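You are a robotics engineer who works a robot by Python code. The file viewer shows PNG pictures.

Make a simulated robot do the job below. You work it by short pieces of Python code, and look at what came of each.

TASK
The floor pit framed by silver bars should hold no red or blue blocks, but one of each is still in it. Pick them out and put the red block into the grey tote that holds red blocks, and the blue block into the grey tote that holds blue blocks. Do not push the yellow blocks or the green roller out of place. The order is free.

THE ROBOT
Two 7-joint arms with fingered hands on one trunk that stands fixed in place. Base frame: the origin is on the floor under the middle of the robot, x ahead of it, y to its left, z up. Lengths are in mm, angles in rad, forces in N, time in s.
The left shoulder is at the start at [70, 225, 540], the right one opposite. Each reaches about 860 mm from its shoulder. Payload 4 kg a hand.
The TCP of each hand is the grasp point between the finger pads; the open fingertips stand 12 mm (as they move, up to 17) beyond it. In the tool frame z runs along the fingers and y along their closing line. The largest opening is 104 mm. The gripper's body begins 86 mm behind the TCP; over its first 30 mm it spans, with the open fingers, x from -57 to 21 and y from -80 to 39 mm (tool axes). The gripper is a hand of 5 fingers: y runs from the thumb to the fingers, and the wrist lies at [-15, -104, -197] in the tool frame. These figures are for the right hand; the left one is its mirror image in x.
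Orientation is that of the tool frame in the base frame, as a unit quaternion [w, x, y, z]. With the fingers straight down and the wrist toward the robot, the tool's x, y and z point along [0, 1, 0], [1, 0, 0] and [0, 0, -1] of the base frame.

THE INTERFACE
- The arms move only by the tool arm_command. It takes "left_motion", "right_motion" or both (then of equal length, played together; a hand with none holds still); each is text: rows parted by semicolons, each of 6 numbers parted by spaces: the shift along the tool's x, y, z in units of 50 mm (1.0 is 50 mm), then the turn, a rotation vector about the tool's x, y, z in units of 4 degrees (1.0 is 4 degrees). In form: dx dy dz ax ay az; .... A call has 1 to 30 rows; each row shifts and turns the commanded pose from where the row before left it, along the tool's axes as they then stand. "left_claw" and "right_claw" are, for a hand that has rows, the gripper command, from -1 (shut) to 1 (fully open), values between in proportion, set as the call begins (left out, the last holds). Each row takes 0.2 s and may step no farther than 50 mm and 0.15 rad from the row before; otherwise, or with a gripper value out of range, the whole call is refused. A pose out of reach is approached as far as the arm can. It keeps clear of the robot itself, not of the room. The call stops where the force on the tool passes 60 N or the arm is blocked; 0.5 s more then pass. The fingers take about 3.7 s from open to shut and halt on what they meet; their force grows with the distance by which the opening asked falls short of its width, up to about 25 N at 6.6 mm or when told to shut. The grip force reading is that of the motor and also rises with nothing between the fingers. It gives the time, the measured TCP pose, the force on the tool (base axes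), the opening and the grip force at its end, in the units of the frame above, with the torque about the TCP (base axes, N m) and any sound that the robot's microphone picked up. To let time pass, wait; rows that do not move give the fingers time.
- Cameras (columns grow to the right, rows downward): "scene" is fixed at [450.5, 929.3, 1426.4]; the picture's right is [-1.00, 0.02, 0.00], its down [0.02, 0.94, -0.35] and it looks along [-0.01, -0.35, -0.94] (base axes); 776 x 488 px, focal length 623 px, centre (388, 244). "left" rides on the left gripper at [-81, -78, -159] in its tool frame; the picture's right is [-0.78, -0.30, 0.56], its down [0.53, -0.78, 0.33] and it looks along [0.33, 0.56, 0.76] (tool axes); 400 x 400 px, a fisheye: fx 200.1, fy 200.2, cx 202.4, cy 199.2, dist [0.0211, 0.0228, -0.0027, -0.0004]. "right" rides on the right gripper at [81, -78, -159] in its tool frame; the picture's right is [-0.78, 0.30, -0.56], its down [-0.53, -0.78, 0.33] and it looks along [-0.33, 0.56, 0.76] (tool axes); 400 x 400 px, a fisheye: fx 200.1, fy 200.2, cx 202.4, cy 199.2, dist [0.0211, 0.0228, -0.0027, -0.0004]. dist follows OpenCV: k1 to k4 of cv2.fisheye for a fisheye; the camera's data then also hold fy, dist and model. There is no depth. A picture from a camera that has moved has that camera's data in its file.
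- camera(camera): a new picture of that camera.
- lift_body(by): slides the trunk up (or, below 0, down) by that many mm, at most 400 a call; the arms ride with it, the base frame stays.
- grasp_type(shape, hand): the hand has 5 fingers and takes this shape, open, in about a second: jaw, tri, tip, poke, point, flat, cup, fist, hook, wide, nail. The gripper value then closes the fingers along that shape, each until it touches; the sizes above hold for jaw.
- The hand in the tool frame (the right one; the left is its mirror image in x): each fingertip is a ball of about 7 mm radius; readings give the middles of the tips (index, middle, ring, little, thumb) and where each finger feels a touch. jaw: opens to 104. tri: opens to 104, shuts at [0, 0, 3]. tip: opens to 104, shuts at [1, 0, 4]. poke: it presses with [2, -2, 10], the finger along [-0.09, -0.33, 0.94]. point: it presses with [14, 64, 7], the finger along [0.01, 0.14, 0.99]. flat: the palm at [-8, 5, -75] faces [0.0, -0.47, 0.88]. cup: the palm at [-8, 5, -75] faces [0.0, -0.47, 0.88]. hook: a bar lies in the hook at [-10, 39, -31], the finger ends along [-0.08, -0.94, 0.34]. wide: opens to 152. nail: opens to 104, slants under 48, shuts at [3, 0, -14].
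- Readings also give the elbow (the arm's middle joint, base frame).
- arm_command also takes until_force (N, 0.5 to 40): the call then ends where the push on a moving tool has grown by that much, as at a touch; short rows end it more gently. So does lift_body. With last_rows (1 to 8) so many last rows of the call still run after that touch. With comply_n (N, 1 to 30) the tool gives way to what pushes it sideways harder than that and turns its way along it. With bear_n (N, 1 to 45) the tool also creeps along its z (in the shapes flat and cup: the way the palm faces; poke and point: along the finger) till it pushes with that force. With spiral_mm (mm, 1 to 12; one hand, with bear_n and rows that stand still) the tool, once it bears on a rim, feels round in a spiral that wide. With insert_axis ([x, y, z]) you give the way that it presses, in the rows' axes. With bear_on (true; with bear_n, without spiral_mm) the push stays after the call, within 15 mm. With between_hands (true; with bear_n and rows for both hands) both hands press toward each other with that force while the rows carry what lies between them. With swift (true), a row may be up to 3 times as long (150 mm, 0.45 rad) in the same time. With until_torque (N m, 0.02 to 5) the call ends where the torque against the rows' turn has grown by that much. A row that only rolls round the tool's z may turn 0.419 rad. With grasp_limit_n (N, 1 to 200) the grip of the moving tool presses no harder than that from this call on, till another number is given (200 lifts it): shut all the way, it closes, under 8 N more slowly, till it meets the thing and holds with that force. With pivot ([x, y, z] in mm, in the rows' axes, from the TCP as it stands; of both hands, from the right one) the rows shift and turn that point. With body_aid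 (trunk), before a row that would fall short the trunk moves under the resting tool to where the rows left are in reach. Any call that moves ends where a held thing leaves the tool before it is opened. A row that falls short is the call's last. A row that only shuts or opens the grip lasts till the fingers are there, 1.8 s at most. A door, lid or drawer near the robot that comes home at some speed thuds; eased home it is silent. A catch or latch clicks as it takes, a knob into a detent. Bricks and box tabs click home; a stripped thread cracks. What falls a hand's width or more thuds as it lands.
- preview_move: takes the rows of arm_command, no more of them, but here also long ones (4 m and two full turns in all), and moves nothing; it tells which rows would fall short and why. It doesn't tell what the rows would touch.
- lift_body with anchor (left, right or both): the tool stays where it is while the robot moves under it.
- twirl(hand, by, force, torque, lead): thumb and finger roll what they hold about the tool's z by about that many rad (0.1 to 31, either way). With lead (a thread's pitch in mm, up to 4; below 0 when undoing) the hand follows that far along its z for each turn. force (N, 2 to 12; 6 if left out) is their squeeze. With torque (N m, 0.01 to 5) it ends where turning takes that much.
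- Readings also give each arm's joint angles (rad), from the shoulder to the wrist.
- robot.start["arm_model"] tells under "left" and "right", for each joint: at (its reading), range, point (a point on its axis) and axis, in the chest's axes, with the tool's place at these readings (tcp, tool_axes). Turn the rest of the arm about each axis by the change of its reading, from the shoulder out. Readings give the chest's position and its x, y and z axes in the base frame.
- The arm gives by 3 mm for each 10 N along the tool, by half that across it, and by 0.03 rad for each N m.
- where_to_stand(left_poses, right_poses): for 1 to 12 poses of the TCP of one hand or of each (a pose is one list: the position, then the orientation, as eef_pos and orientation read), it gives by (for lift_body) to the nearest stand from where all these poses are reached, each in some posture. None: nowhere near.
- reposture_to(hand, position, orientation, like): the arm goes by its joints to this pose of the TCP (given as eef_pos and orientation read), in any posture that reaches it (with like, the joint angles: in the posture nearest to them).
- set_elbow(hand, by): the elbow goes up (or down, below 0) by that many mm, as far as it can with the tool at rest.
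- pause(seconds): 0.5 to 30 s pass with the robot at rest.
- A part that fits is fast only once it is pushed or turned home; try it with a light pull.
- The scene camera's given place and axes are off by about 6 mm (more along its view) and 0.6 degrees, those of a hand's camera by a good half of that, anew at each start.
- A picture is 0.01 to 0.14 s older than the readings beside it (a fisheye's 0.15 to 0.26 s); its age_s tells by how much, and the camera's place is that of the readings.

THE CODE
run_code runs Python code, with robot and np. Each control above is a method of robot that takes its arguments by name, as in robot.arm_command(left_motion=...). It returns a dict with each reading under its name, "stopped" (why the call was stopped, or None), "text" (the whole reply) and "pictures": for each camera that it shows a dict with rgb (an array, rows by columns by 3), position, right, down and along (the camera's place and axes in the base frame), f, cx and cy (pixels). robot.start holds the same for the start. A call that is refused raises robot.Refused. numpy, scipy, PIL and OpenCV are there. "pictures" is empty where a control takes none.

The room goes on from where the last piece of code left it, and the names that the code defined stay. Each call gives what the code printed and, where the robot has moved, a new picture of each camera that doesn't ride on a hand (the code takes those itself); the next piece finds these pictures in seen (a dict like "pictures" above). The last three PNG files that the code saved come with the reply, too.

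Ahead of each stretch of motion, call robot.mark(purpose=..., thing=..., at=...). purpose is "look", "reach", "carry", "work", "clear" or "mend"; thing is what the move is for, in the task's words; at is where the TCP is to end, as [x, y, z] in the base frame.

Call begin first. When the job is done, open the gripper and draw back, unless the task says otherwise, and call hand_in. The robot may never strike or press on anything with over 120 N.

Request:
begin()

```text
The code runs in /workdir/runs/start0.
time: 0.0
left_eef_pos: [421.7, 441.2, 323.4]
left_orientation: [0.001, 0.707, 0.707, 0.0]
left_contact_force: [-1.1, 0.2, 0.8]
left_torque: [0.0, 0.01, 0.02]
left_gripper_width: 103.4
left_gripper_force: 0.0
left_shape: jaw
left_fingertips: [[-6.6, 58.4, 2.4], [11.3, 59.2, 4.4], [28.2, 60.4, -0.1], [43.8, 57.1, -19.2], [0.0, -59.5, 1.7]]
left_joint angles: [-0.34, 1.101, 0.599, 2.154, 1.11, -1.361, 0.286]
left_elbow: [37.7, 523.7, 399.7]
right_eef_pos: [605.2, 84.7, 335.1]
right_orientation: [-0.001, 0.707, 0.708, -0.001]
right_contact_force: [-0.6, 0.2, 0.6]
right_torque: [0.03, 0.0, 0.0]
right_gripper_width: 103.5
right_gripper_force: 0.0
right_shape: jaw
right_fingertips: [[6.4, 58.7, 2.6], [-11.4, 58.9, 4.3], [-27.7, 58.5, -0.3], [-43.5, 57.2, -19.2], [0.0, -58.8, 3.1]]
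right_joint angles: [1.401, 0.045, -1.368, 1.37, 0.747, -1.529, 1.255]
right_elbow: [397.9, -221.0, 487.7]
trunk travel left (down, up): [-35.0, 905.0]
chest position: [0.3, 0.1, 539.4]
chest axes: [[1.0, -0.0004, -0.0001], [0.0004, 1.0, -0.0002], [0.0001, 0.0002, 1.0]]
at 0 s; pictures: scene
```

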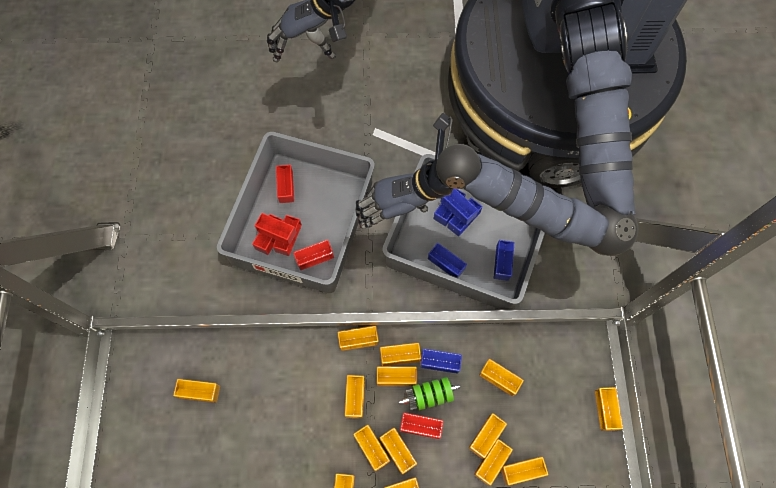

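```python
from PIL import Image
import cv2, json
print(robot.start.keys())
print(robot.start['arm_model'])
P={}
for c in ['scene','left','right']:
    r=robot.camera(camera=c)
    P[c]=r['pictures'][c]
    print({k:v for k,v in P[c].items() if k!='rgb'})
im=Image.fromarray(P['scene']['rgb'])
im.crop((300,300,560,488)).resize((1300,940),Image.LANCZOS).save('a.png')
Image.fromarray(P['left']['rgb']).resize((1000,1000),Image.LANCZOS).save('l.png')
im.resize((1552,976),Image.LANCZOS).save('s.png')
```

```text
dict_keys(['stopped', 'text', 'time', 'left_eef_pos', 'left_orientation', 'left_contact_force', 'left_torque', 'left_gripper_width', 'left_gripper_force', 'left_shape', 'left_fingertips', 'left_joint angles', 'left_elbow', 'right_eef_pos', 'right_orientation', 'right_contact_force', 'right_torque', 'right_gripper_width', 'right_gripper_force', 'right_shape', 'right_fingertips', 'right_joint angles', 'right_elbow', 'trunk travel left (down, up)', 'chest position', 'chest axes', 'pictures', 'arm_model'])
{'left': {'at': [-0.34086, 1.1006, 0.5983, 2.15304, 1.1102, -1.36188, 0.28623], 'range': [[-1.15192, 2.96706], [-0.40143, 2.56563], [-2.56563, 2.56563], [0.03491, 2.51327], [-2.86234, 2.86234], [-2.00713, 2.00713], [-3.00197, 3.00197]], 'point': [[69.9, 154.9, 0.1], [69.9, 224.9, 0.1], [54.9, 313.1, -42.1], [38.9, 524.2, -136.8], [133.5, 514.4, -102.1], [317.7, 456.0, -17.9], [350.8, 455.9, -61.9]], 'axis': [[0.0, -1.0, -0.0002], [0.9425, 0.0001, -0.3342], [0.1514, -0.8916, 0.4268], [0.2846, -0.3742, -0.8826], [-0.8739, 0.2772, -0.3993], [-0.2265, -0.9591, -0.1701], [-0.602, 0.0006, 0.7985]], 'slides': [False, False, False, False, False, False, False], 'tcp': [422.1, 440.9, -215.2], 'tool_axes': [[0.0011, 1.0, 0.0001], [1.0, -0.0011, 0.0002], [0.0002, 0.0001, -1.0]]}, 'right':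 {'at': [1.40098, 0.04538, -1.36886, 1.36956, 0.74718, -1.52821, 1.25559], 'range': [[-1.15192, 2.96706], [-0.40143, 2.56563], [-2.56563, 2.56563], [0.03491, 2.51327], [-2.86234, 2.86234], [-2.00713, 2.00713], [-3.00197, 3.00197]], 'point': [[69.9, -155.1, 0.0], [69.9, -225.1, 0.0], [167.4, -229.6, -16.7], [396.4, -220.5, -51.8], [442.5, -131.1, -40.7], [500.0, 69.1, -8.5], [533.1, 69.2, -52.5]], 'axis': [[0.0, -1.0, -0.0002], [-0.1688, 0.0002, -0.9856], [0.9846, -0.0454, -0.1687], [0.1564, -0.2006, 0.9671], [0.2729, 0.9498, 0.1528], [0.7599, -0.3103, 0.5713], [0.6011, 0.0007, -0.7992]], 'slides': [False, False, False, False, False, False, False], 'tcp': [604.3, 84.3, -205.8], 'tool_axes': [[-0.0002, 1.0, 0.0007], [1.0, 0.0002, -0.0009], [-0.0009, 0.0007, -1.0]]}}
{'position': array([ 450.5,  929.3, 1426.4]), 'right': array([-0.9998,  0.0174,  0.    ]), 'down': array([ 0.0163,  0.9356, -0.3528]), 'along': array([-0.0061, -0.3528, -0.9357]), 'f': 623.2, 'cx': 388.0, 'cy': 244.0, 'age_s': 0.022}
{'position': array([343.4, 360.1, 482.8]), 'right': array([-0.2972, -0.7757, -0.5568]), 'down': array([-0.7757,  0.5362, -0.3328]), 'along': array([ 0.5567,  0.333 , -0.7611]), 'f': 200.1, 'cx': 202.4, 'cy': 199.2, 'fy': 200.2, 'dist': array([ 0.0211,  0.0228, -0.0027, -0.0004]), 'model': 'fisheye', 'age_s': 0.213}
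{'position': array([525.5, 164.9, 492. ]), 'right': array([ 0.2972, -0.7774,  0.5545]), 'down': array([-0.7767, -0.5345, -0.3332]), 'along': array([ 0.5554, -0.3317, -0.7626]), 'f': 200.1, 'cx': 202.4, 'cy': 199.2, 'fy': 200.2, 'dist': array([ 0.0211,  0.0228, -0.0027, -0.0004]), 'model': 'fisheye', 'age_s': 0.191}
at 0 s; pictures: a.png, l.png, s.png
```

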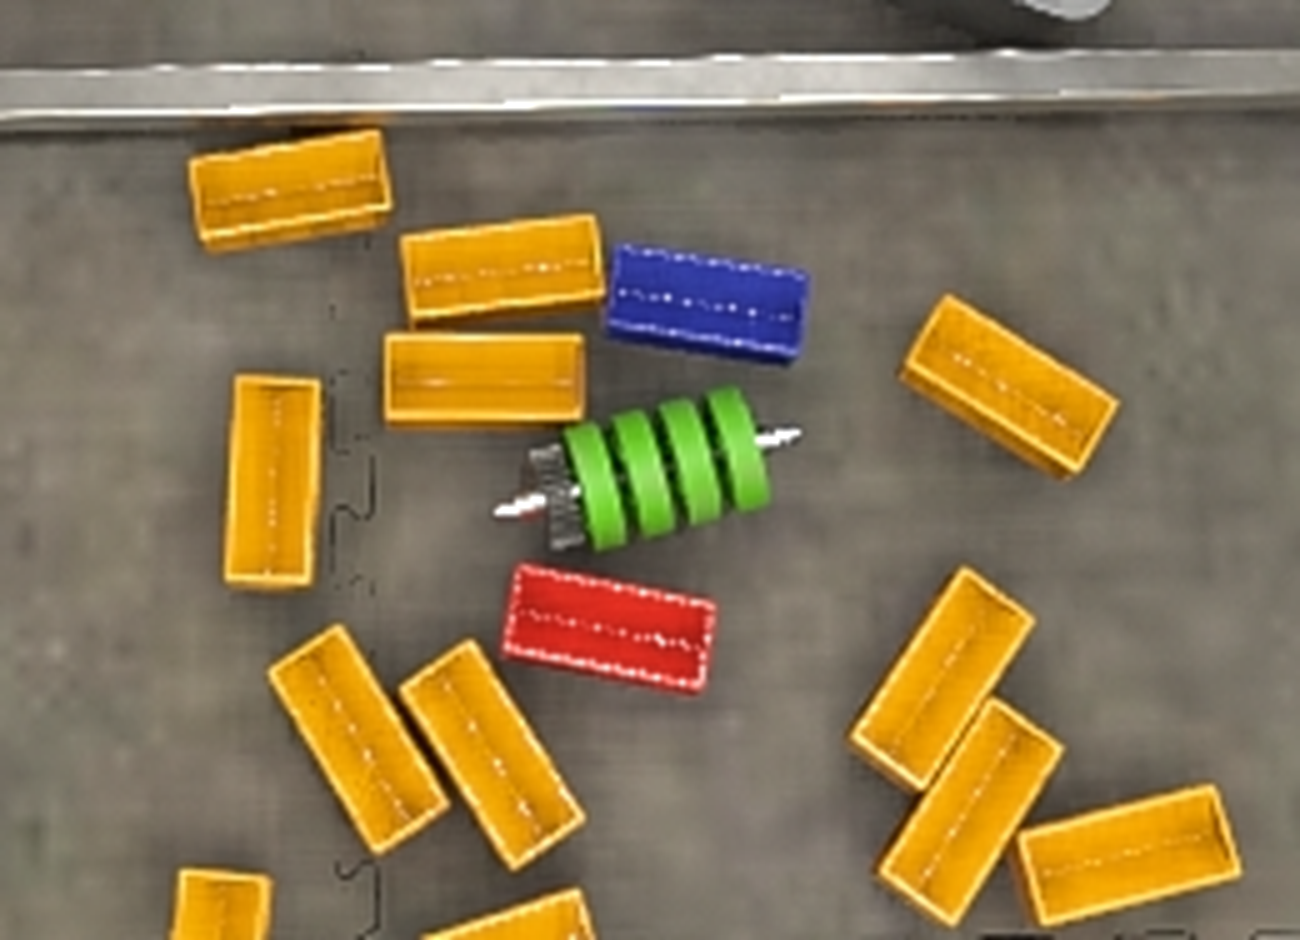

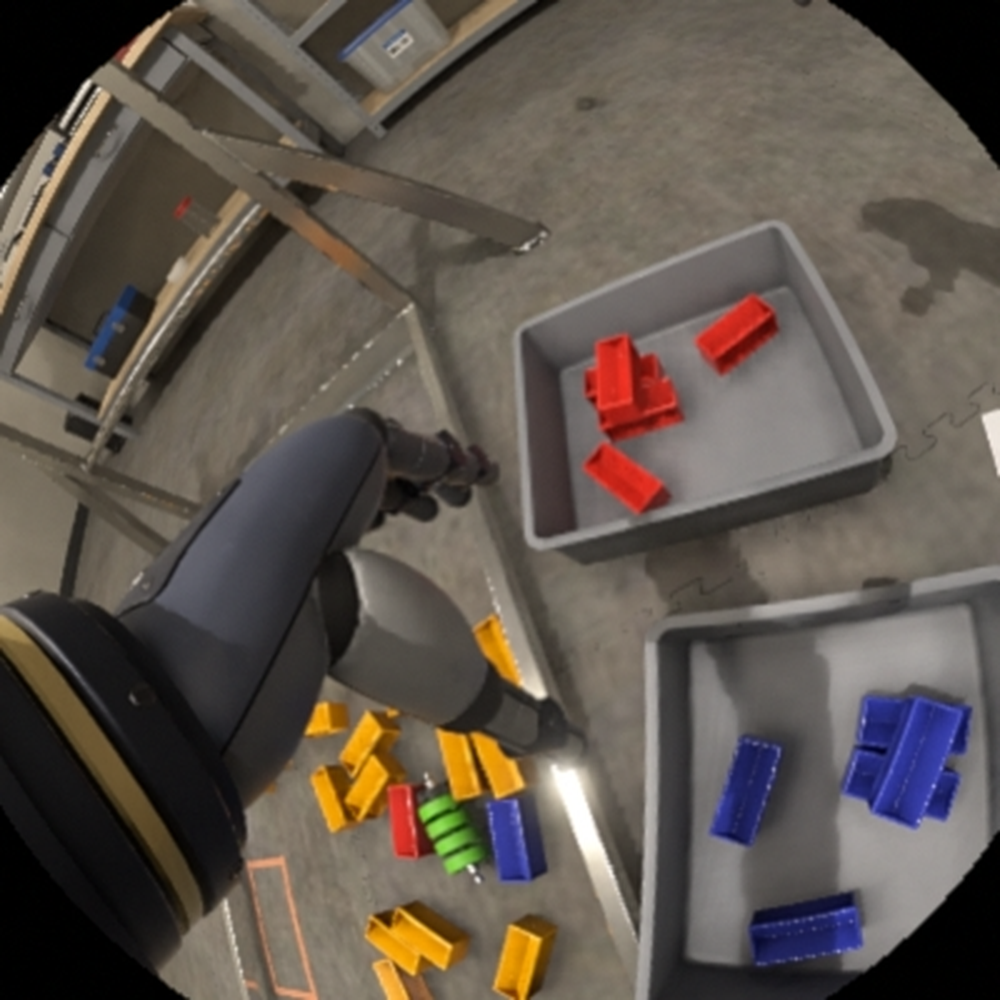

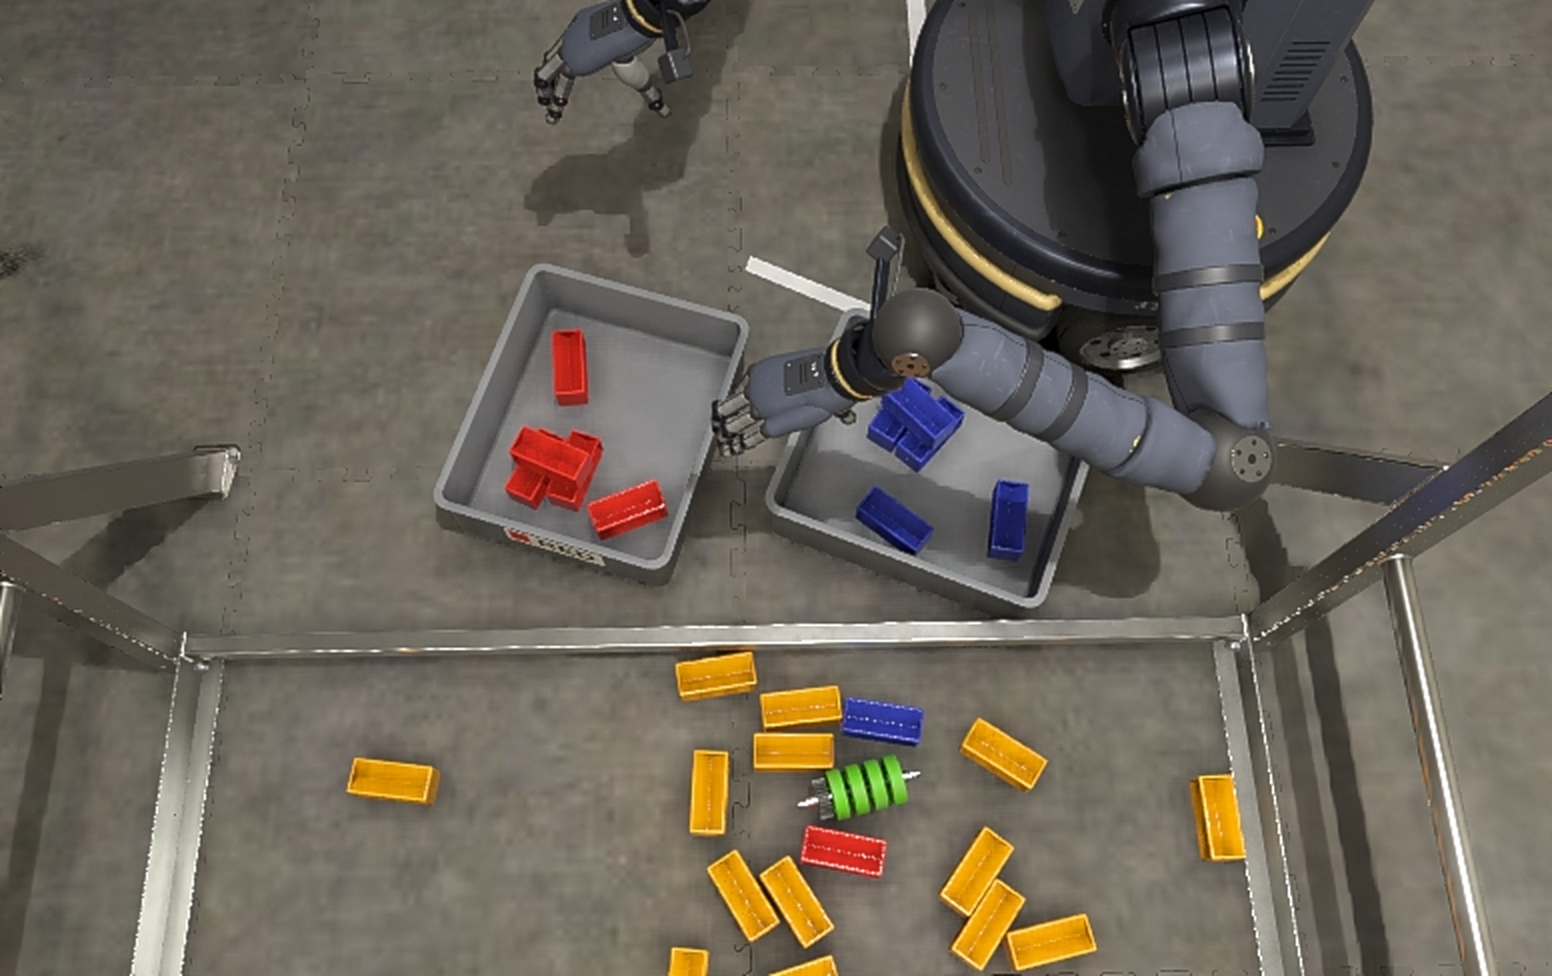

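```python
def ray(p,u,v):
    if p.get('model')=='fisheye':
        K=np.array([[p['f'],0,p['cx']],[0,p['fy'],p['cy']],[0,0,1.]])
        x=(u-p['cx'])/p['f']; y=(v-p['cy'])/p['fy']
        td=np.hypot(x,y); t=td; k=p['dist']
        for i in range(20):
            f=t*(1+k[0]*t**2+k[1]*t**4+k[2]*t**6+k[3]*t**8)-td
            df=1+3*k[0]*t**2+5*k[1]*t**4+7*k[2]*t**6+9*k[3]*t**8
            t-=f/df
        d=np.array([np.sin(t)*x/max(td,1e-9),np.sin(t)*y/max(td,1e-9),np.cos(t)])
    else:
        d=np.array([(u-p['cx'])/p['f'],(v-p['cy'])/p['f'],1.])
    w=d[0]*np.array(p['right'])+d[1]*np.array(p['down'])+d[2]*np.array(p['along'])
    return np.array(p['position'],float),w/np.linalg.norm(w)
def atz(p,u,v,z):
    o,d=ray(p,u,v); return o+d*(z-o[2])/d[2]
def proj(p,X):
    X=np.asarray(X,float)-np.array(p['position'])
    x=X@np.array(p['right']);y=X@np.array(p['down']);z=X@np.array(p['along'])
    if p.get('model')=='fisheye':
        r=np.hypot(x,y);t=np.arctan2(r,z);k=p['dist']
        td=t*(1+k[0]*t**2+k[1]*t**4+k[2]*t**6+k[3]*t**8)
        return np.stack([p['cx']+p['f']*td*x/r,p['cy']+p['fy']*td*y/r],-1)
    return np.stack([p['cx']+p['f']*x/z,p['cy']+p['f']*y/z],-1)
def tri(*obs):
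    A=np.zeros((3,3));b=np.zeros(3);R=[]
    for p,u,v in obs:
        o,d=ray(p,u,v);M=np.eye(3)-np.outer(d,d);A+=M;b+=M@o;R.append((M,o))
    X=np.linalg.solve(A,b)
    return X.round(1),[round(float(np.linalg.norm(M@(X-o))),1) for M,o in R]
def crop(p,box,s,name):
    im=Image.fromarray(p['rgb']).crop(box); im=im.resize((im.width*s,im.height*s),Image.BICUBIC); im.save(name); return im
crop(P['left'],(130,270,250,390),10,'l.png')
crop(P['scene'],(370,335,480,445),10,'a.png')
Image.fromarray(P['right']['rgb']).resize((1000,1000),Image.LANCZOS).save('r.png')
```

```text
at 0 s; pictures: l.png, a.png, r.png
```

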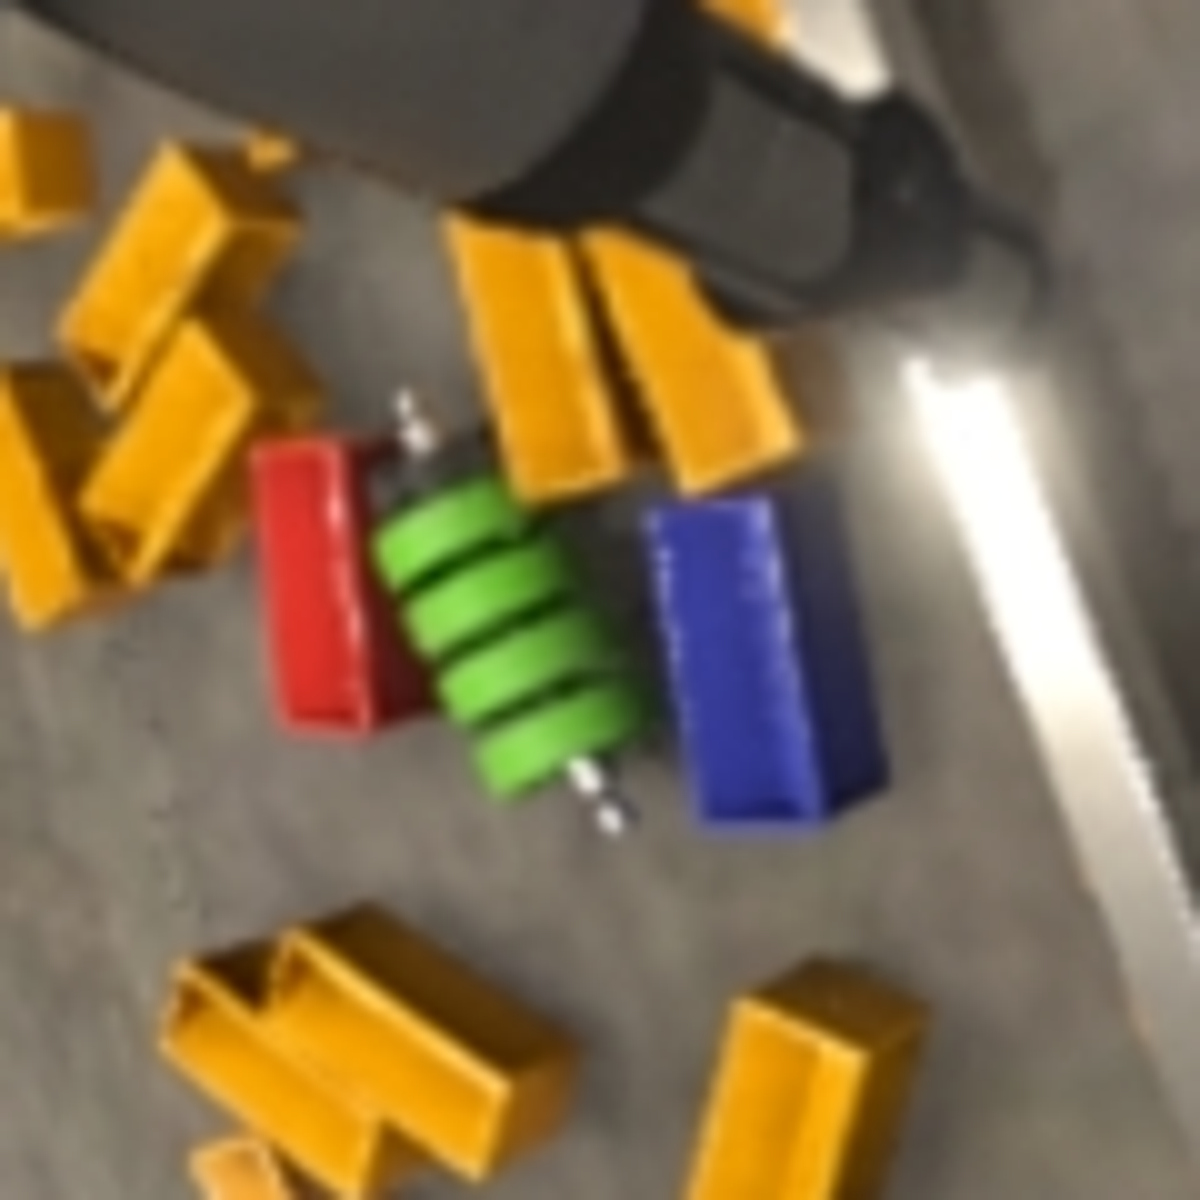

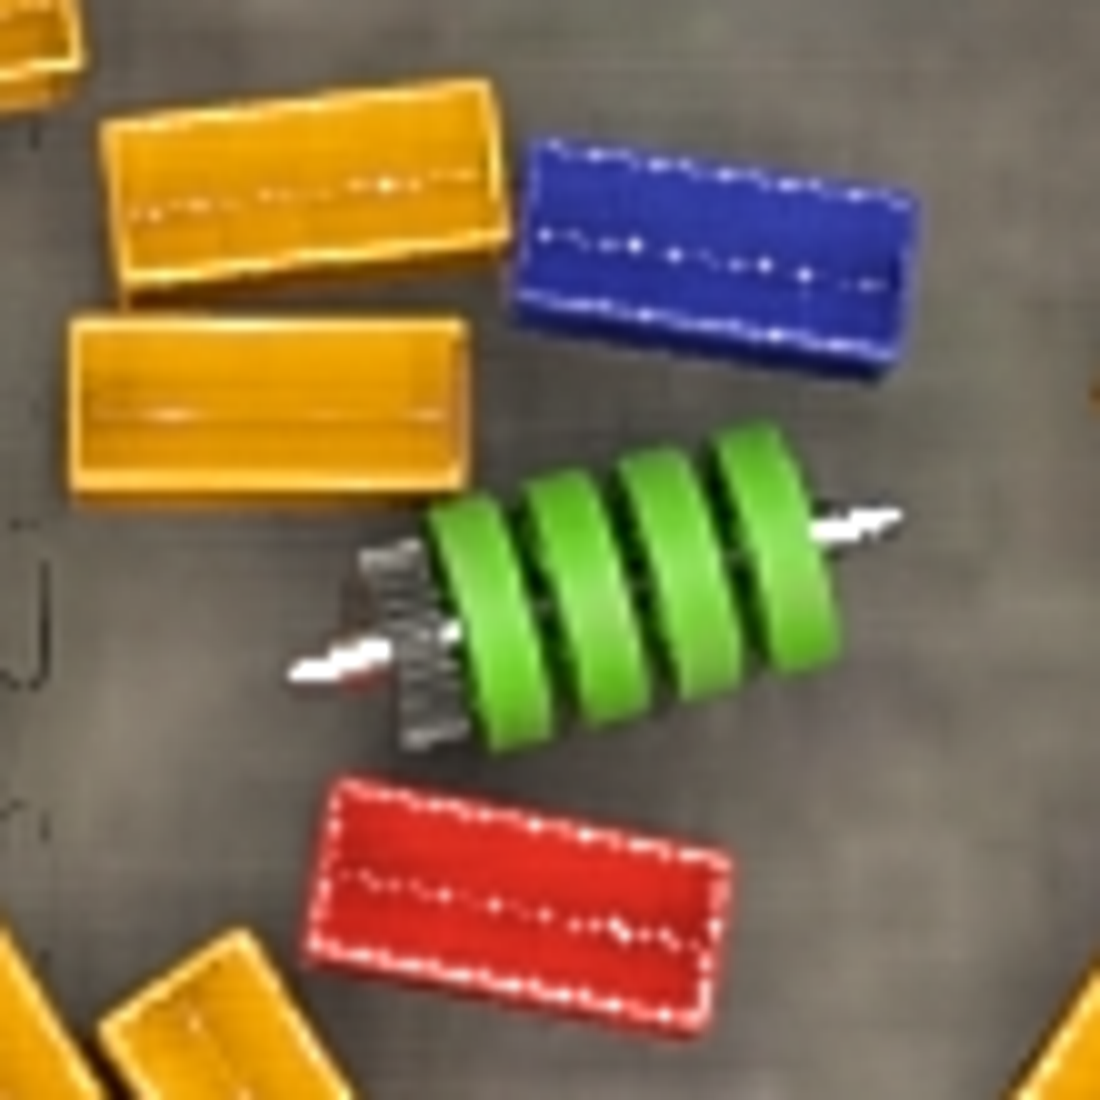

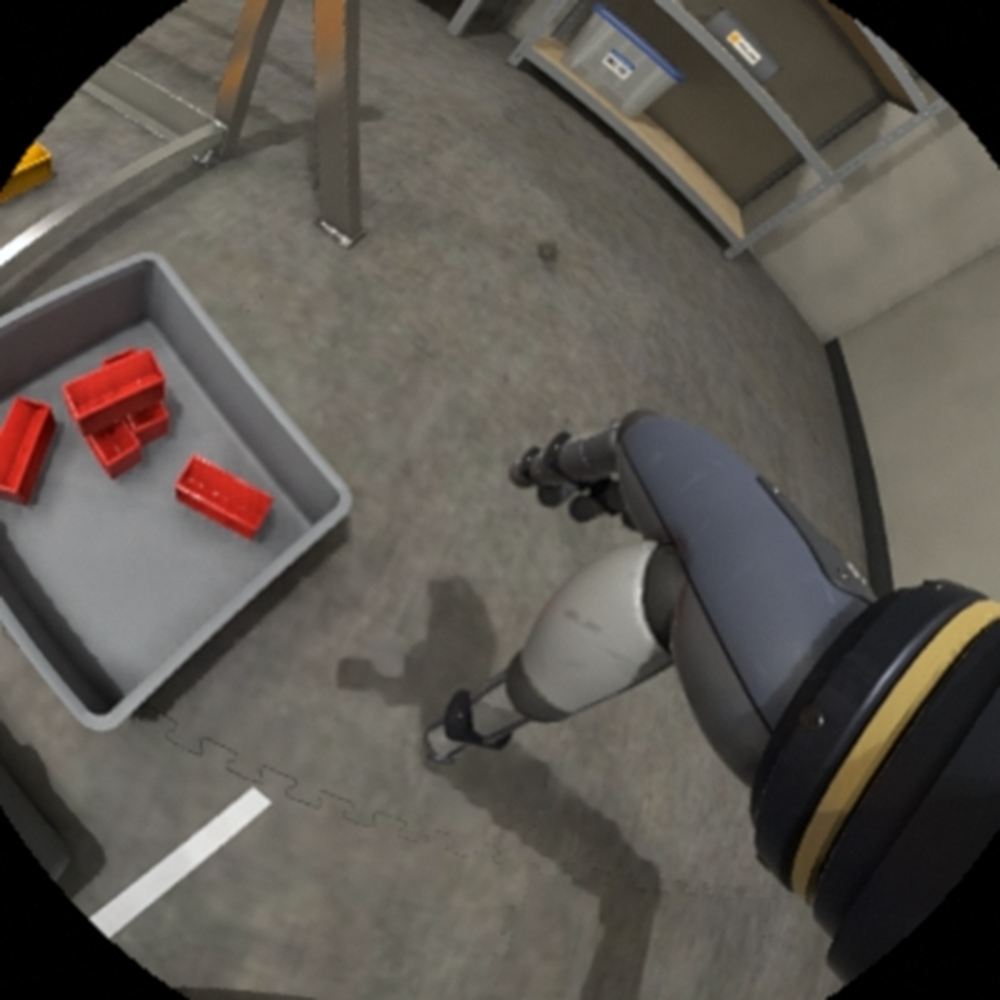

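```python
S=P['scene'];L=P['left'];Rr=P['right']
s=lambda X,Y:(S,370+X/10,335+Y/10)
l=lambda X,Y:(L,130+X/10,270+Y/10)
pairs={'bA':((530,135),(770,497)),'bB':((918,192),(825,825)),'bC':((895,365),(700,828)),'bD':((508,305),(645,510)),
'rA':((335,772),(340,438)),'rB':((735,850),(372,733)),'rC':((705,1035),(283,730)),'rD':((303,957),(250,447)),
'ax1':((290,675),(402,392)),'ax2':((903,513),(620,832)),'y1':((492,78),(800,447)),'y1b':((512,243),(688,495)),'y2':((468,318),(625,470)),'y2b':((468,492),(520,503))}
for k,(a,b) in pairs.items(): print(k,tri(s(*a),l(*b)))
print('blue bottom',atz(*l(888,780),0))
s2=lambda X,Y:(S,X/2,Y/2); l2=lambda X,Y:(L,X/2.5,Y/2.5); r2=lambda X,Y:(Rr,X/2.5,Y/2.5)
print('red tote')
print(tri(s2(536,267),l2(780,224),r2(349,500)))
print(tri(s2(746,319),l2(892,445),r2(98,727)))
print(tri(s2(437,497),l2(517,330),r2(152,257)))
print(tri(s2(662,567),l2(531,546)))
print('blue tote')
print(tri(s2(769,502),l2(651,628)))
for q in [(769,502),(1036,605),(850,312),(1090,460)]: print(atz(*s2(*q),100))
print('frame corner',tri(s2(186,640),l2(410,305),r2(220,125)))
for q in [(400,634),(400,652),(900,622),(900,642),(1240,617)]: print(atz(*s2(*q),40))
```

```text
bA (array([360.6, 658.3,  40.2]), [7.0, 7.0])
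bB (array([275.5, 672.1,  43.6]), [6.4, 6.4])
bC (array([282. , 710. ,  42.4]), [7.2, 7.2])
bD (array([367. , 696.2,  41.1]), [6.9, 6.9])
rA (array([410.2, 795.9,  41.8]), [4.7, 4.7])
rB (array([324.1, 813.2,  43.4]), [5.5, 5.5])
rC (array([331.1, 851. ,  42.2]), [6.6, 6.6])
rD (array([417. , 834.2,  41.9]), [5.7, 5.7])
ax1 (array([418.8, 774.6,  33.7]), [5.1, 5.1])
ax2 (array([282.6, 741.4,  35.9]), [5.9, 5.9])
y1 (array([369.4, 645.3,  40. ]), [6.2, 6.2])
y1b (array([366.5, 682.3,  40.2]), [6.0, 6.0])
y2 (array([377.4, 698.9,  40.9]), [5.5, 5.5])
y2b (array([378.1, 736.8,  40.7]), [6.1, 6.1])
blue bottom [270.02038246 679.51861648   0.        ]
red tote
(array([727.9, 125.4,  83.1]), [5.0, 5.1, 5.7])
(array([464.9, 213.4,  98.9]), [9.3, 5.5, 4.2])
(array([822.6, 434. ,  94.2]), [5.6, 3.5, 8.1])
(array([567.4, 521.6,  95.4]), [3.8, 3.8])
blue tote
(array([444.5, 448.9, 100.9]), [6.1, 6.1])
[450.07390149 445.99425245 100.        ]
[158.70689217 571.49437102 100.        ]
[349.04419242 204.80384098 100.        ]
[ 81.16029123 401.13512648 100.        ]
frame corner (array([1102.2,  584.2,   60.4]), [2.9, 6.8, 9.0])
[872.53588099 576.74188485  40.        ]
[870.67876329 597.64429677  40.        ]
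[302.67370093 572.62472813  40.        ]
[303.89854433 595.94056032  40.        ]
[-86.55559588 573.52191992  40.        ]
at 0 s; pictures: none, as the robot has not moved
```

```python
from scipy.spatial.transform import Rotation as Rot
from PIL import ImageDraw
def q2R(q): return Rot.from_quat([q[1],q[2],q[3],q[0]]).as_matrix()
def R2q(R): q=Rot.from_matrix(R).as_quat(); return [q[3],q[0],q[1],q[2]]
st=robot.start
def tips(r,h): return np.array(r[h+'_eef_pos'])+np.array(r[h+'_fingertips'])@q2R(r[h+'_orientation']).T
def cropm(p,box,s,pts=(),lines=()):
    im=Image.fromarray(p['rgb']).crop(box); im=im.resize((im.width*s,im.height*s),Image.BICUBIC); d=ImageDraw.Draw(im)
    f=lambda X:(proj(p,X)-np.array(box[:2]))*s
    for X in pts:
        u,v=f(X); d.ellipse((u-3,v-3,u+3,v+3),outline=(0,255,255))
    for Ln in lines:
        d.line([tuple(f(X)) for X in Ln],fill=(0,255,255))
    return im
a=cropm(S,(255,0,355,70),10,tips(st,'right')); b=cropm(S,(345,165,445,235),10,tips(st,'left'))
im=Image.new('RGB',(1000,1400)); im.paste(a,(0,0)); im.paste(b,(0,700)); im.save('a.png')
cropm(L,(110,150,260,320),7,tips(st,'left')).save('l.png')
cropm(L,(270,260,400,400),8).save('r.png')
```

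```text
at 0 s; pictures: a.png, l.png, r.png
```

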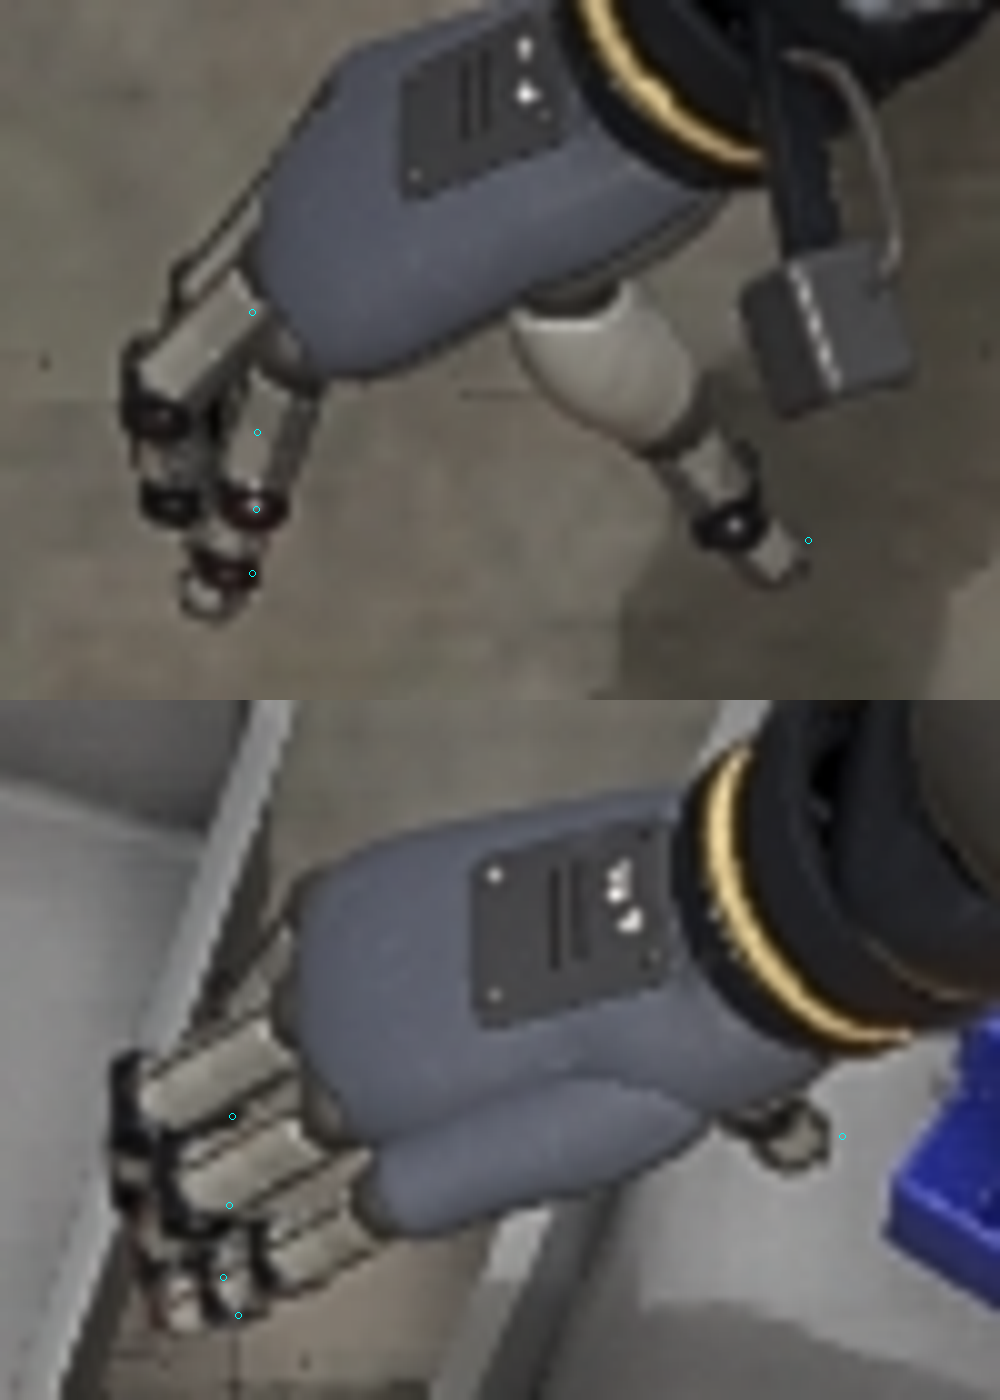

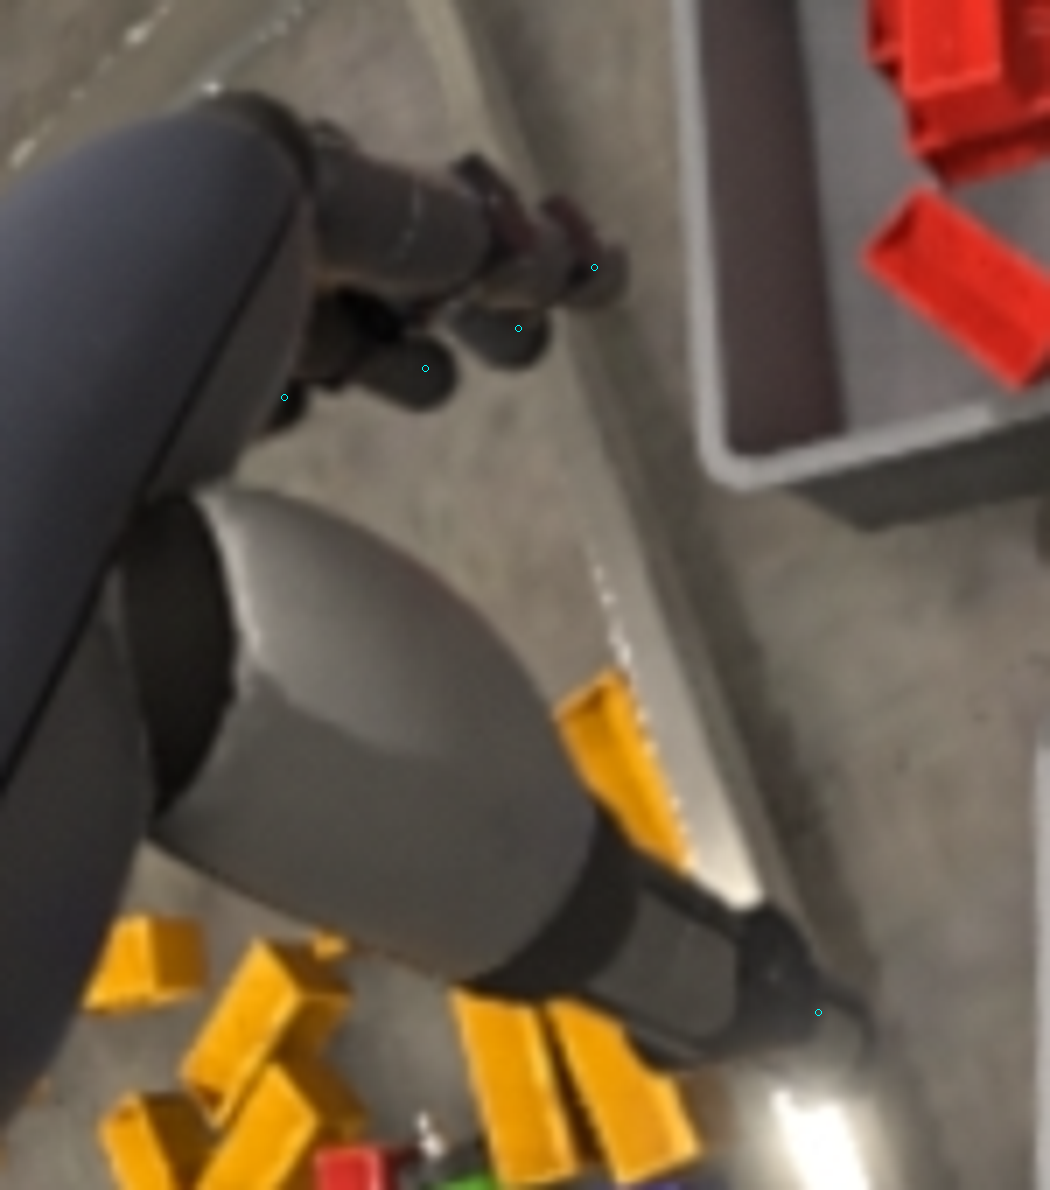

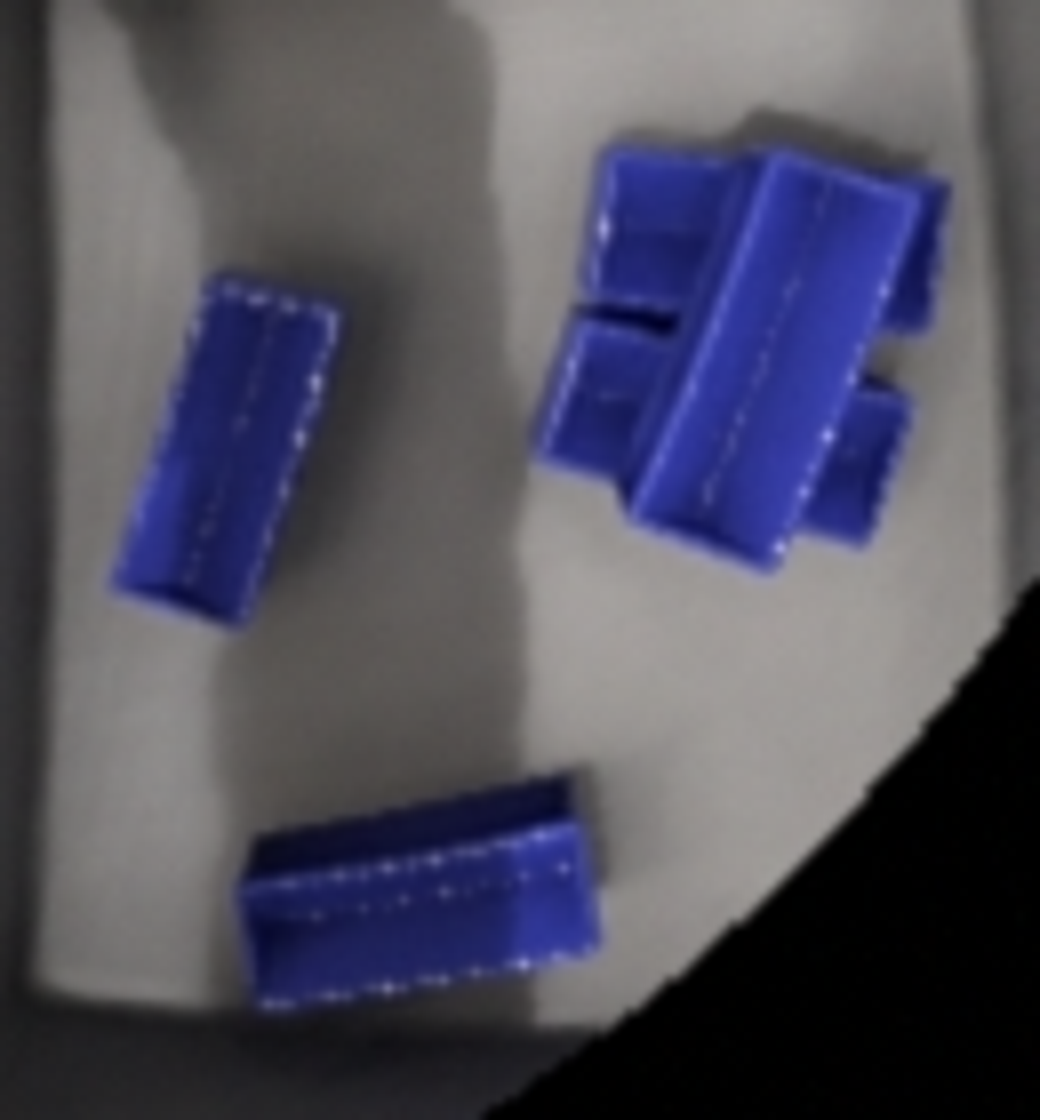

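```python
from scipy.optimize import least_squares
def adj(p,x):
    q=dict(p); M=np.array([p['right'],p['down'],p['along']]).T
    U,_,Vt=np.linalg.svd(M); M=U@Vt
    q['position']=np.array(p['position'])+M@x[:3]
    M2=M@Rot.from_rotvec(x[3:6]).as_matrix()
    q['right'],q['down'],q['along']=M2.T; return q
cams={'S':(S,0),'L':(L,1),'R':(Rr,2)}
obs={}
for k,(a,b) in pairs.items(): obs[k]=[('S',)+s(*a)[1:],('L',)+l(*b)[1:]]
obs['t1']=[('S',268,133.5),('L',312,89.6),('R',139.6,200)]
obs['t2']=[('S',373,159.5),('L',356.8,178),('R',39.2,290.8)]
obs['t3']=[('S',218.5,248.5),('L',206.8,132),('R',60.8,102.8)]
obs['t4']=[('S',331,283.5),('L',212.4,218.4)]
obs['t5']=[('S',384.5,251),('L',260.4,251.2)]
TL=tips(st,'left');TR=tips(st,'right')
known=[('S',255+77.8,56.0,TR[4]),('S',255+21.0,59.5,TR[0]),('S',345+79.7,165+44.0,TL[4]),('S',345+18.5,165+60.5,TL[3]),
('L',110+594/7,150+274/7,TL[0]),('L',110+516/7,150+334/7,TL[1]),('L',110+423/7,150+375/7,TL[2]),('L',110+822/7,150+1030/7,TL[4])]
def BA(obs,known,cams,zfix={}):
    names=list(obs); X0=np.array([tri(*[(cams[c][0],u,v) for c,u,v in obs[k]])[0] for k in names])
    def res(x):
        C={c:adj(p,x[6*i:6*i+6]) for c,(p,i) in cams.items()}
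        X=x[18:].reshape(-1,3); r=[]
        for k,Xk in zip(names,X):
            for c,u,v in obs[k]: r+=list((proj(C[c],Xk)-[u,v])/(1.2 if k[0] in 'ta' else 0.6))
            if k in zfix: r.append((Xk[2]-zfix[k])/2.0)
        for c,u,v,Xk in known: r+=list((proj(C[c],Xk)-[u,v])/1.0)
        for i,(a,b) in enumerate([(5,.008),(2.5,.005),(2.5,.005)]): r+=list(x[6*i:6*i+3]/a)+list(x[6*i+3:6*i+6]/b)
        return np.array(r)
    o=least_squares(res,np.r_[np.zeros(18),X0.ravel()],x_scale='jac')
    return o.x[:18].reshape(3,6),dict(zip(names,o.x[18:].reshape(-1,3))),o
E,X,o=BA(obs,known,cams)
np.set_printoptions(precision=3,suppress=True,linewidth=150)
print(E,o.cost,len(o.fun))
for k in X: print(k,X[k].round(1))
S1=adj(S,E[0])
f=lambda a,b,z:atz(S1,370+a/10,335+b/10,z).round(1)
print('wheels -y',[f(*q,27) for q in [(425,508),(490,493),(522,483),(583,468),(615,458),(680,444),(710,436),(775,421)]])
print('wheels +y',[f(*q,27) for q in [(492,754),(552,738),(588,728),(652,712),(683,702),(745,686),(780,677),(842,660)]])
print('gear',[f(*q,27) for q in [(360,550),(425,535),(405,752),(470,735)]])
```

```text
[[ 1.849  2.629 -5.424  0.003  0.006 -0.   ]
 [-0.195 -1.225  2.358 -0.     0.001 -0.002]
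 [ 1.357 -0.765 -0.812  0.002  0.001  0.002]] 9.986756988975996 116
bA [356.3 657.8  39.7]
bB [270.8 672.4  40.9]
bC [277.4 710.4  39.7]
bD [362.8 695.8  40.2]
rA [405.5 795.6  40.8]
rB [319.4 813.7  41.2]
rC [326.8 851.6  39.7]
rD [412.7 834.   40.6]
ax1 [414.3 774.1  33. ]
ax2 [277.8 741.9  33.2]
y1 [365.1 644.7  39.8]
y1b [362.1 681.9  39.6]
y2 [373.  698.4  40.3]
y2b [373.7 736.4  39.7]
t1 [720.4 129.3  93.6]
t2 [462.1 214.2 101.5]
t3 [816.9 432.6  98.7]
t4 [560.8 520.4 101.5]
t5 [439.2 448.6 108.3]
wheels -y [array([382.7, 738. ,  27. ]), array([368.2, 734.9,  27. ]), array([361. , 732.9,  27. ]), array([347.3, 729.9,  27. ]), array([340.1, 727.8,  27. ]), array([325.5, 725. ,  27. ]), array([318.7, 723.3,  27. ]), array([304.1, 720.3,  27. ])]
wheels +y [array([369.8, 791.2,  27. ]), array([356.6, 788. ,  27. ]), array([348.6, 786.1,  27. ]), array([334.4, 782.9,  27. ]), array([327.5, 780.9,  27. ]), array([313.7, 777.7,  27. ]), array([305.9, 776. ,  27. ]), array([292.1, 772.6,  27. ])]
gear [array([397.4, 746.8,  27. ]), array([382.9, 743.8,  27. ]), array([388.9, 790.4,  27. ]), array([374.5, 787.1,  27. ])]
at 0 s; pictures: none, as the robot has not moved
```

```python
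from scipy.spatial.transform import Slerp
from scipy.interpolate import PchipInterpolator, CubicSpline
def ori(yaw,lean=0,side=0):
    # yaw: heading of tool y (deg); lean: tool z tips toward tool y
    a=np.radians(yaw); y=np.array([np.cos(a),np.sin(a),0]); z=np.array([0,0,-1.]); x=np.cross(y,z)
    return np.c_[x,y,z]@Rot.from_rotvec([-np.radians(lean),0,0]).as_matrix()@Rot.from_rotvec([0,np.radians(side),0]).as_matrix()
def rows_of(p0,R0,poses):
    out=[]
    for p,R in poses:
        d=R0.T@(p-p0); w=Rot.from_matrix(R0.T@R).as_rotvec()
        out.append(' '.join('%.4f'%v for v in np.r_[d/50,np.degrees(w)/4])); p0,R0=p,R
    return '; '.join(out)
def blk(X,c):
    A,B,C,D=[X[c+k] for k in 'ABCD']; u=(A-B+D-C); u[2]=0; u/=np.linalg.norm(u)
    return (A+B+C+D)/4,u,np.array([-u[1],u[0],0])
cb,ub,nb=blk(X,'b'); cr,ur,nr=blk(X,'r')
yb=np.degrees(np.arctan2(nb[1],nb[0])); yr=np.degrees(np.arctan2(nr[1],nr[0]))
gb=cb+24*ub; gb[2]=29; gr=cr-23*ur; gr[2]=29
print(cb,yb,gb,cr,yr,gr); print(ori(yb,10))
p0=np.array(st['left_eef_pos']);R0=q2R(st['left_orientation'])
for g,R in [(gb,ori(yb,10)),(gr,ori(yr,0)),(gr,ori(yr,5)),(gr,ori(yr,10))]:
    print(robot.where_to_stand(left_poses=[list(map(float,g))+list(map(float,R2q(R)))])['text'])
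    print(robot.preview_move(left_motion=rows_of(p0,R0,[(g+[0,0,100],R),(g,R)]))['text'])
for nm,q,z in [('post',(626,318),20),('post far',(92,326),20),('foot far',(118,236),0),('bt',(384.5,251),100),('bt',(518,302.5),100),('bt',(425,156),100),('bar',(450,311),50),('bar',(450,321),50),
  ('pile',(457,205),83),('pile',(434,218),43),('pile',(459,235),43),('pile',(481,208),83),('b1',(447,259),43),('b2',(504,258),43),('r1',(284,183),43),('r2',(313,254),43),('rp',(275,227),83)]:
    print(nm,atz(S1,*q,z).round())
```

```text
[316.816 684.095  40.136] 80.3038635720371 [340.473 680.053  29.   ] [366.131 823.741  40.562] 78.29597179573533 [343.609 828.407  29.   ]
[[-0.986  0.166  0.029]
 [ 0.168  0.971  0.171]
 [ 0.     0.174 -0.985]]
by: 0.0
every row is in reach
left fingertips at the last pose, as now bent (base frame): [[357.0, 736.0, 38.0], [340.0, 740.0, 37.0], [323.0, 743.0, 41.0], [307.0, 740.0, 60.0], [331.0, 623.0, 19.0]]
by: None
every row is in reach
left fingertips at the last pose, as now bent (base frame): [[362.0, 884.0, 28.0], [345.0, 889.0, 27.0], [329.0, 893.0, 31.0], [314.0, 893.0, 50.0], [332.0, 771.0, 29.0]]
by: None
every row is in reach
left fingertips at the last pose, as now bent (base frame): [[362.0, 884.0, 33.0], [345.0, 889.0, 32.0], [329.0, 893.0, 36.0], [313.0, 891.0, 55.0], [332.0, 771.0, 24.0]]
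by: None
every row is in reach
left fingertips at the last pose, as now bent (base frame): [[362.0, 884.0, 38.0], [345.0, 888.0, 37.0], [329.0, 892.0, 42.0], [313.0, 889.0, 60.0], [332.0, 772.0, 19.0]]
post [-119.  591.   20.]
post far [1115.  588.   20.]
foot far [1094.  358.    0.]
bt [440. 445. 100.]
bt [147. 571. 100.]
bt [338. 203. 100.]
bar [293. 575.  50.]
bar [294. 598.  50.]
pile [266. 326.  83.]
pile [318. 341.  43.]
pile [260. 387.  43.]
pile [209. 335.  83.]
b1 [292. 447.  43.]
b2 [157. 447.  43.]
r1 [685. 241.  43.]
r2 [609. 429.  43.]
rp [694. 375.  83.]
at 0 s; pictures: scene
```

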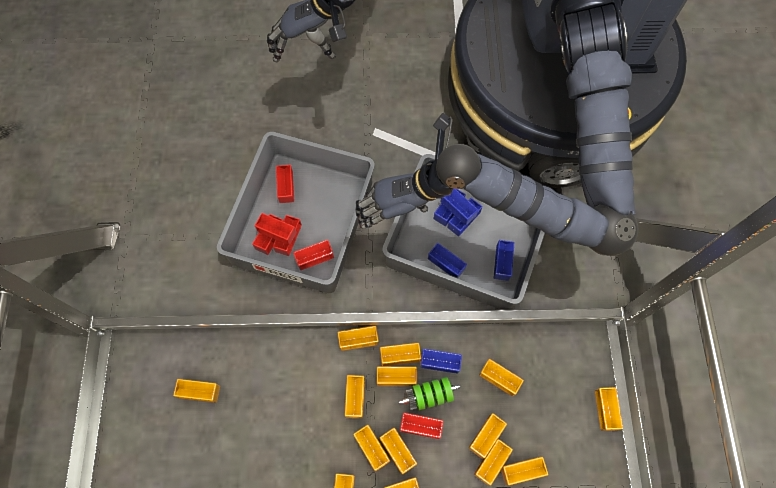

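```python
AM=st['arm_model']['left']
def fk(q,chest=(0,0,539.4)):
    Rm=np.eye(3);t=np.zeros(3);pts=[]
    for i in range(7):
        a=np.array(AM['axis'][i]);a/=np.linalg.norm(a);p=np.array(AM['point'][i])
        pts.append(Rm@p+t+chest)
        Ri=Rot.from_rotvec(a*(q[i]-AM['at'][i])).as_matrix()
        t=t+Rm@(p-Ri@p);Rm=Rm@Ri
    return Rm@np.array(AM['tcp'])+t+chest,Rm@np.array(AM['tool_axes']).T,np.array(pts)
for e in [0.035,.1,.2,.3,.4,.5,.6,.7]:
    q=np.array(AM['at']);q[3]=e;_,_,pt=fk(q);print(e,np.linalg.norm(pt[5]-pt[1]).round(1))
for lean,side in [(0,0),(5,0),(10,0),(15,0),(20,0),(30,0)]:
    R=ori(yr,lean,side); w=gr+R@[15,-104,-197]
    print(lean,side,np.linalg.norm(w-[70,225,539.4]).round(),np.linalg.norm(w-[70,225,505]).round(),robot.where_to_stand(left_poses=[list(map(float,gr))+list(map(float,R2q(R)))])['text'])
for ex in [10,20,30,40]:
    R=ori(yr,5);g=gr+[0,ex,0]
    print(ex,robot.preview_move(left_motion=rows_of(p0,R0,[(g+[0,0,100],R),(g,R)]))['text'])
```

```text
0.035 640.6
0.1 641.2
0.2 640.8
0.3 638.8
0.4 635.2
0.5 630.0
0.6 623.3
0.7 615.0
0 0 640.0 624.0 by: None
5 0 631.0 614.0 by: None
10 0 623.0 606.0 by: None
15 0 618.0 600.0 by: None
20 0 616.0 596.0 by: None
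30 0 617.0 595.0 by: None
10 every row is in reach
left fingertips at the last pose, as now bent (base frame): [[362.0, 894.0, 33.0], [345.0, 899.0, 32.0], [329.0, 903.0, 36.0], [313.0, 901.0, 55.0], [332.0, 781.0, 24.0]]
20 left hand would fall short: row 2 (row 2: the arm is stretched; short by 8.0 mm and 0.0 rad; no clear posture reaches the last pose from here; with body_aid the robot looks for a place from which the rows are in reach)
left fingertips at the last pose, as now bent (base frame): [[362.0, 904.0, 33.0], [345.0, 909.0, 32.0], [329.0, 913.0, 36.0], [313.0, 911.0, 55.0], [332.0, 791.0, 24.0]]
30 left hand would fall short: row 2 (row 2: the arm is stretched; short by 25.0 mm and 0.0 rad; no clear posture reaches the last pose from here; with body_aid the robot looks for a place from which the rows are in reach)
left fingertips at the last pose, as now bent (base frame): [[362.0, 914.0, 33.0], [345.0, 919.0, 32.0], [329.0, 923.0, 36.0], [313.0, 921.0, 55.0], [332.0, 801.0, 24.0]]
40 left hand would fall short: row 2 (row 2: the arm is stretched; short by 43.0 mm and 0.0 rad; no clear posture reaches the last pose from here; with body_aid the robot looks for a place from which the rows are in reach)
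left fingertips at the last pose, as now bent (base frame): [[362.0, 924.0, 33.0], [345.0, 929.0, 32.0], [329.0, 933.0, 36.0], [313.0, 931.0, 55.0], [332.0, 811.0, 24.0]]
at 0 s; pictures: scene
```

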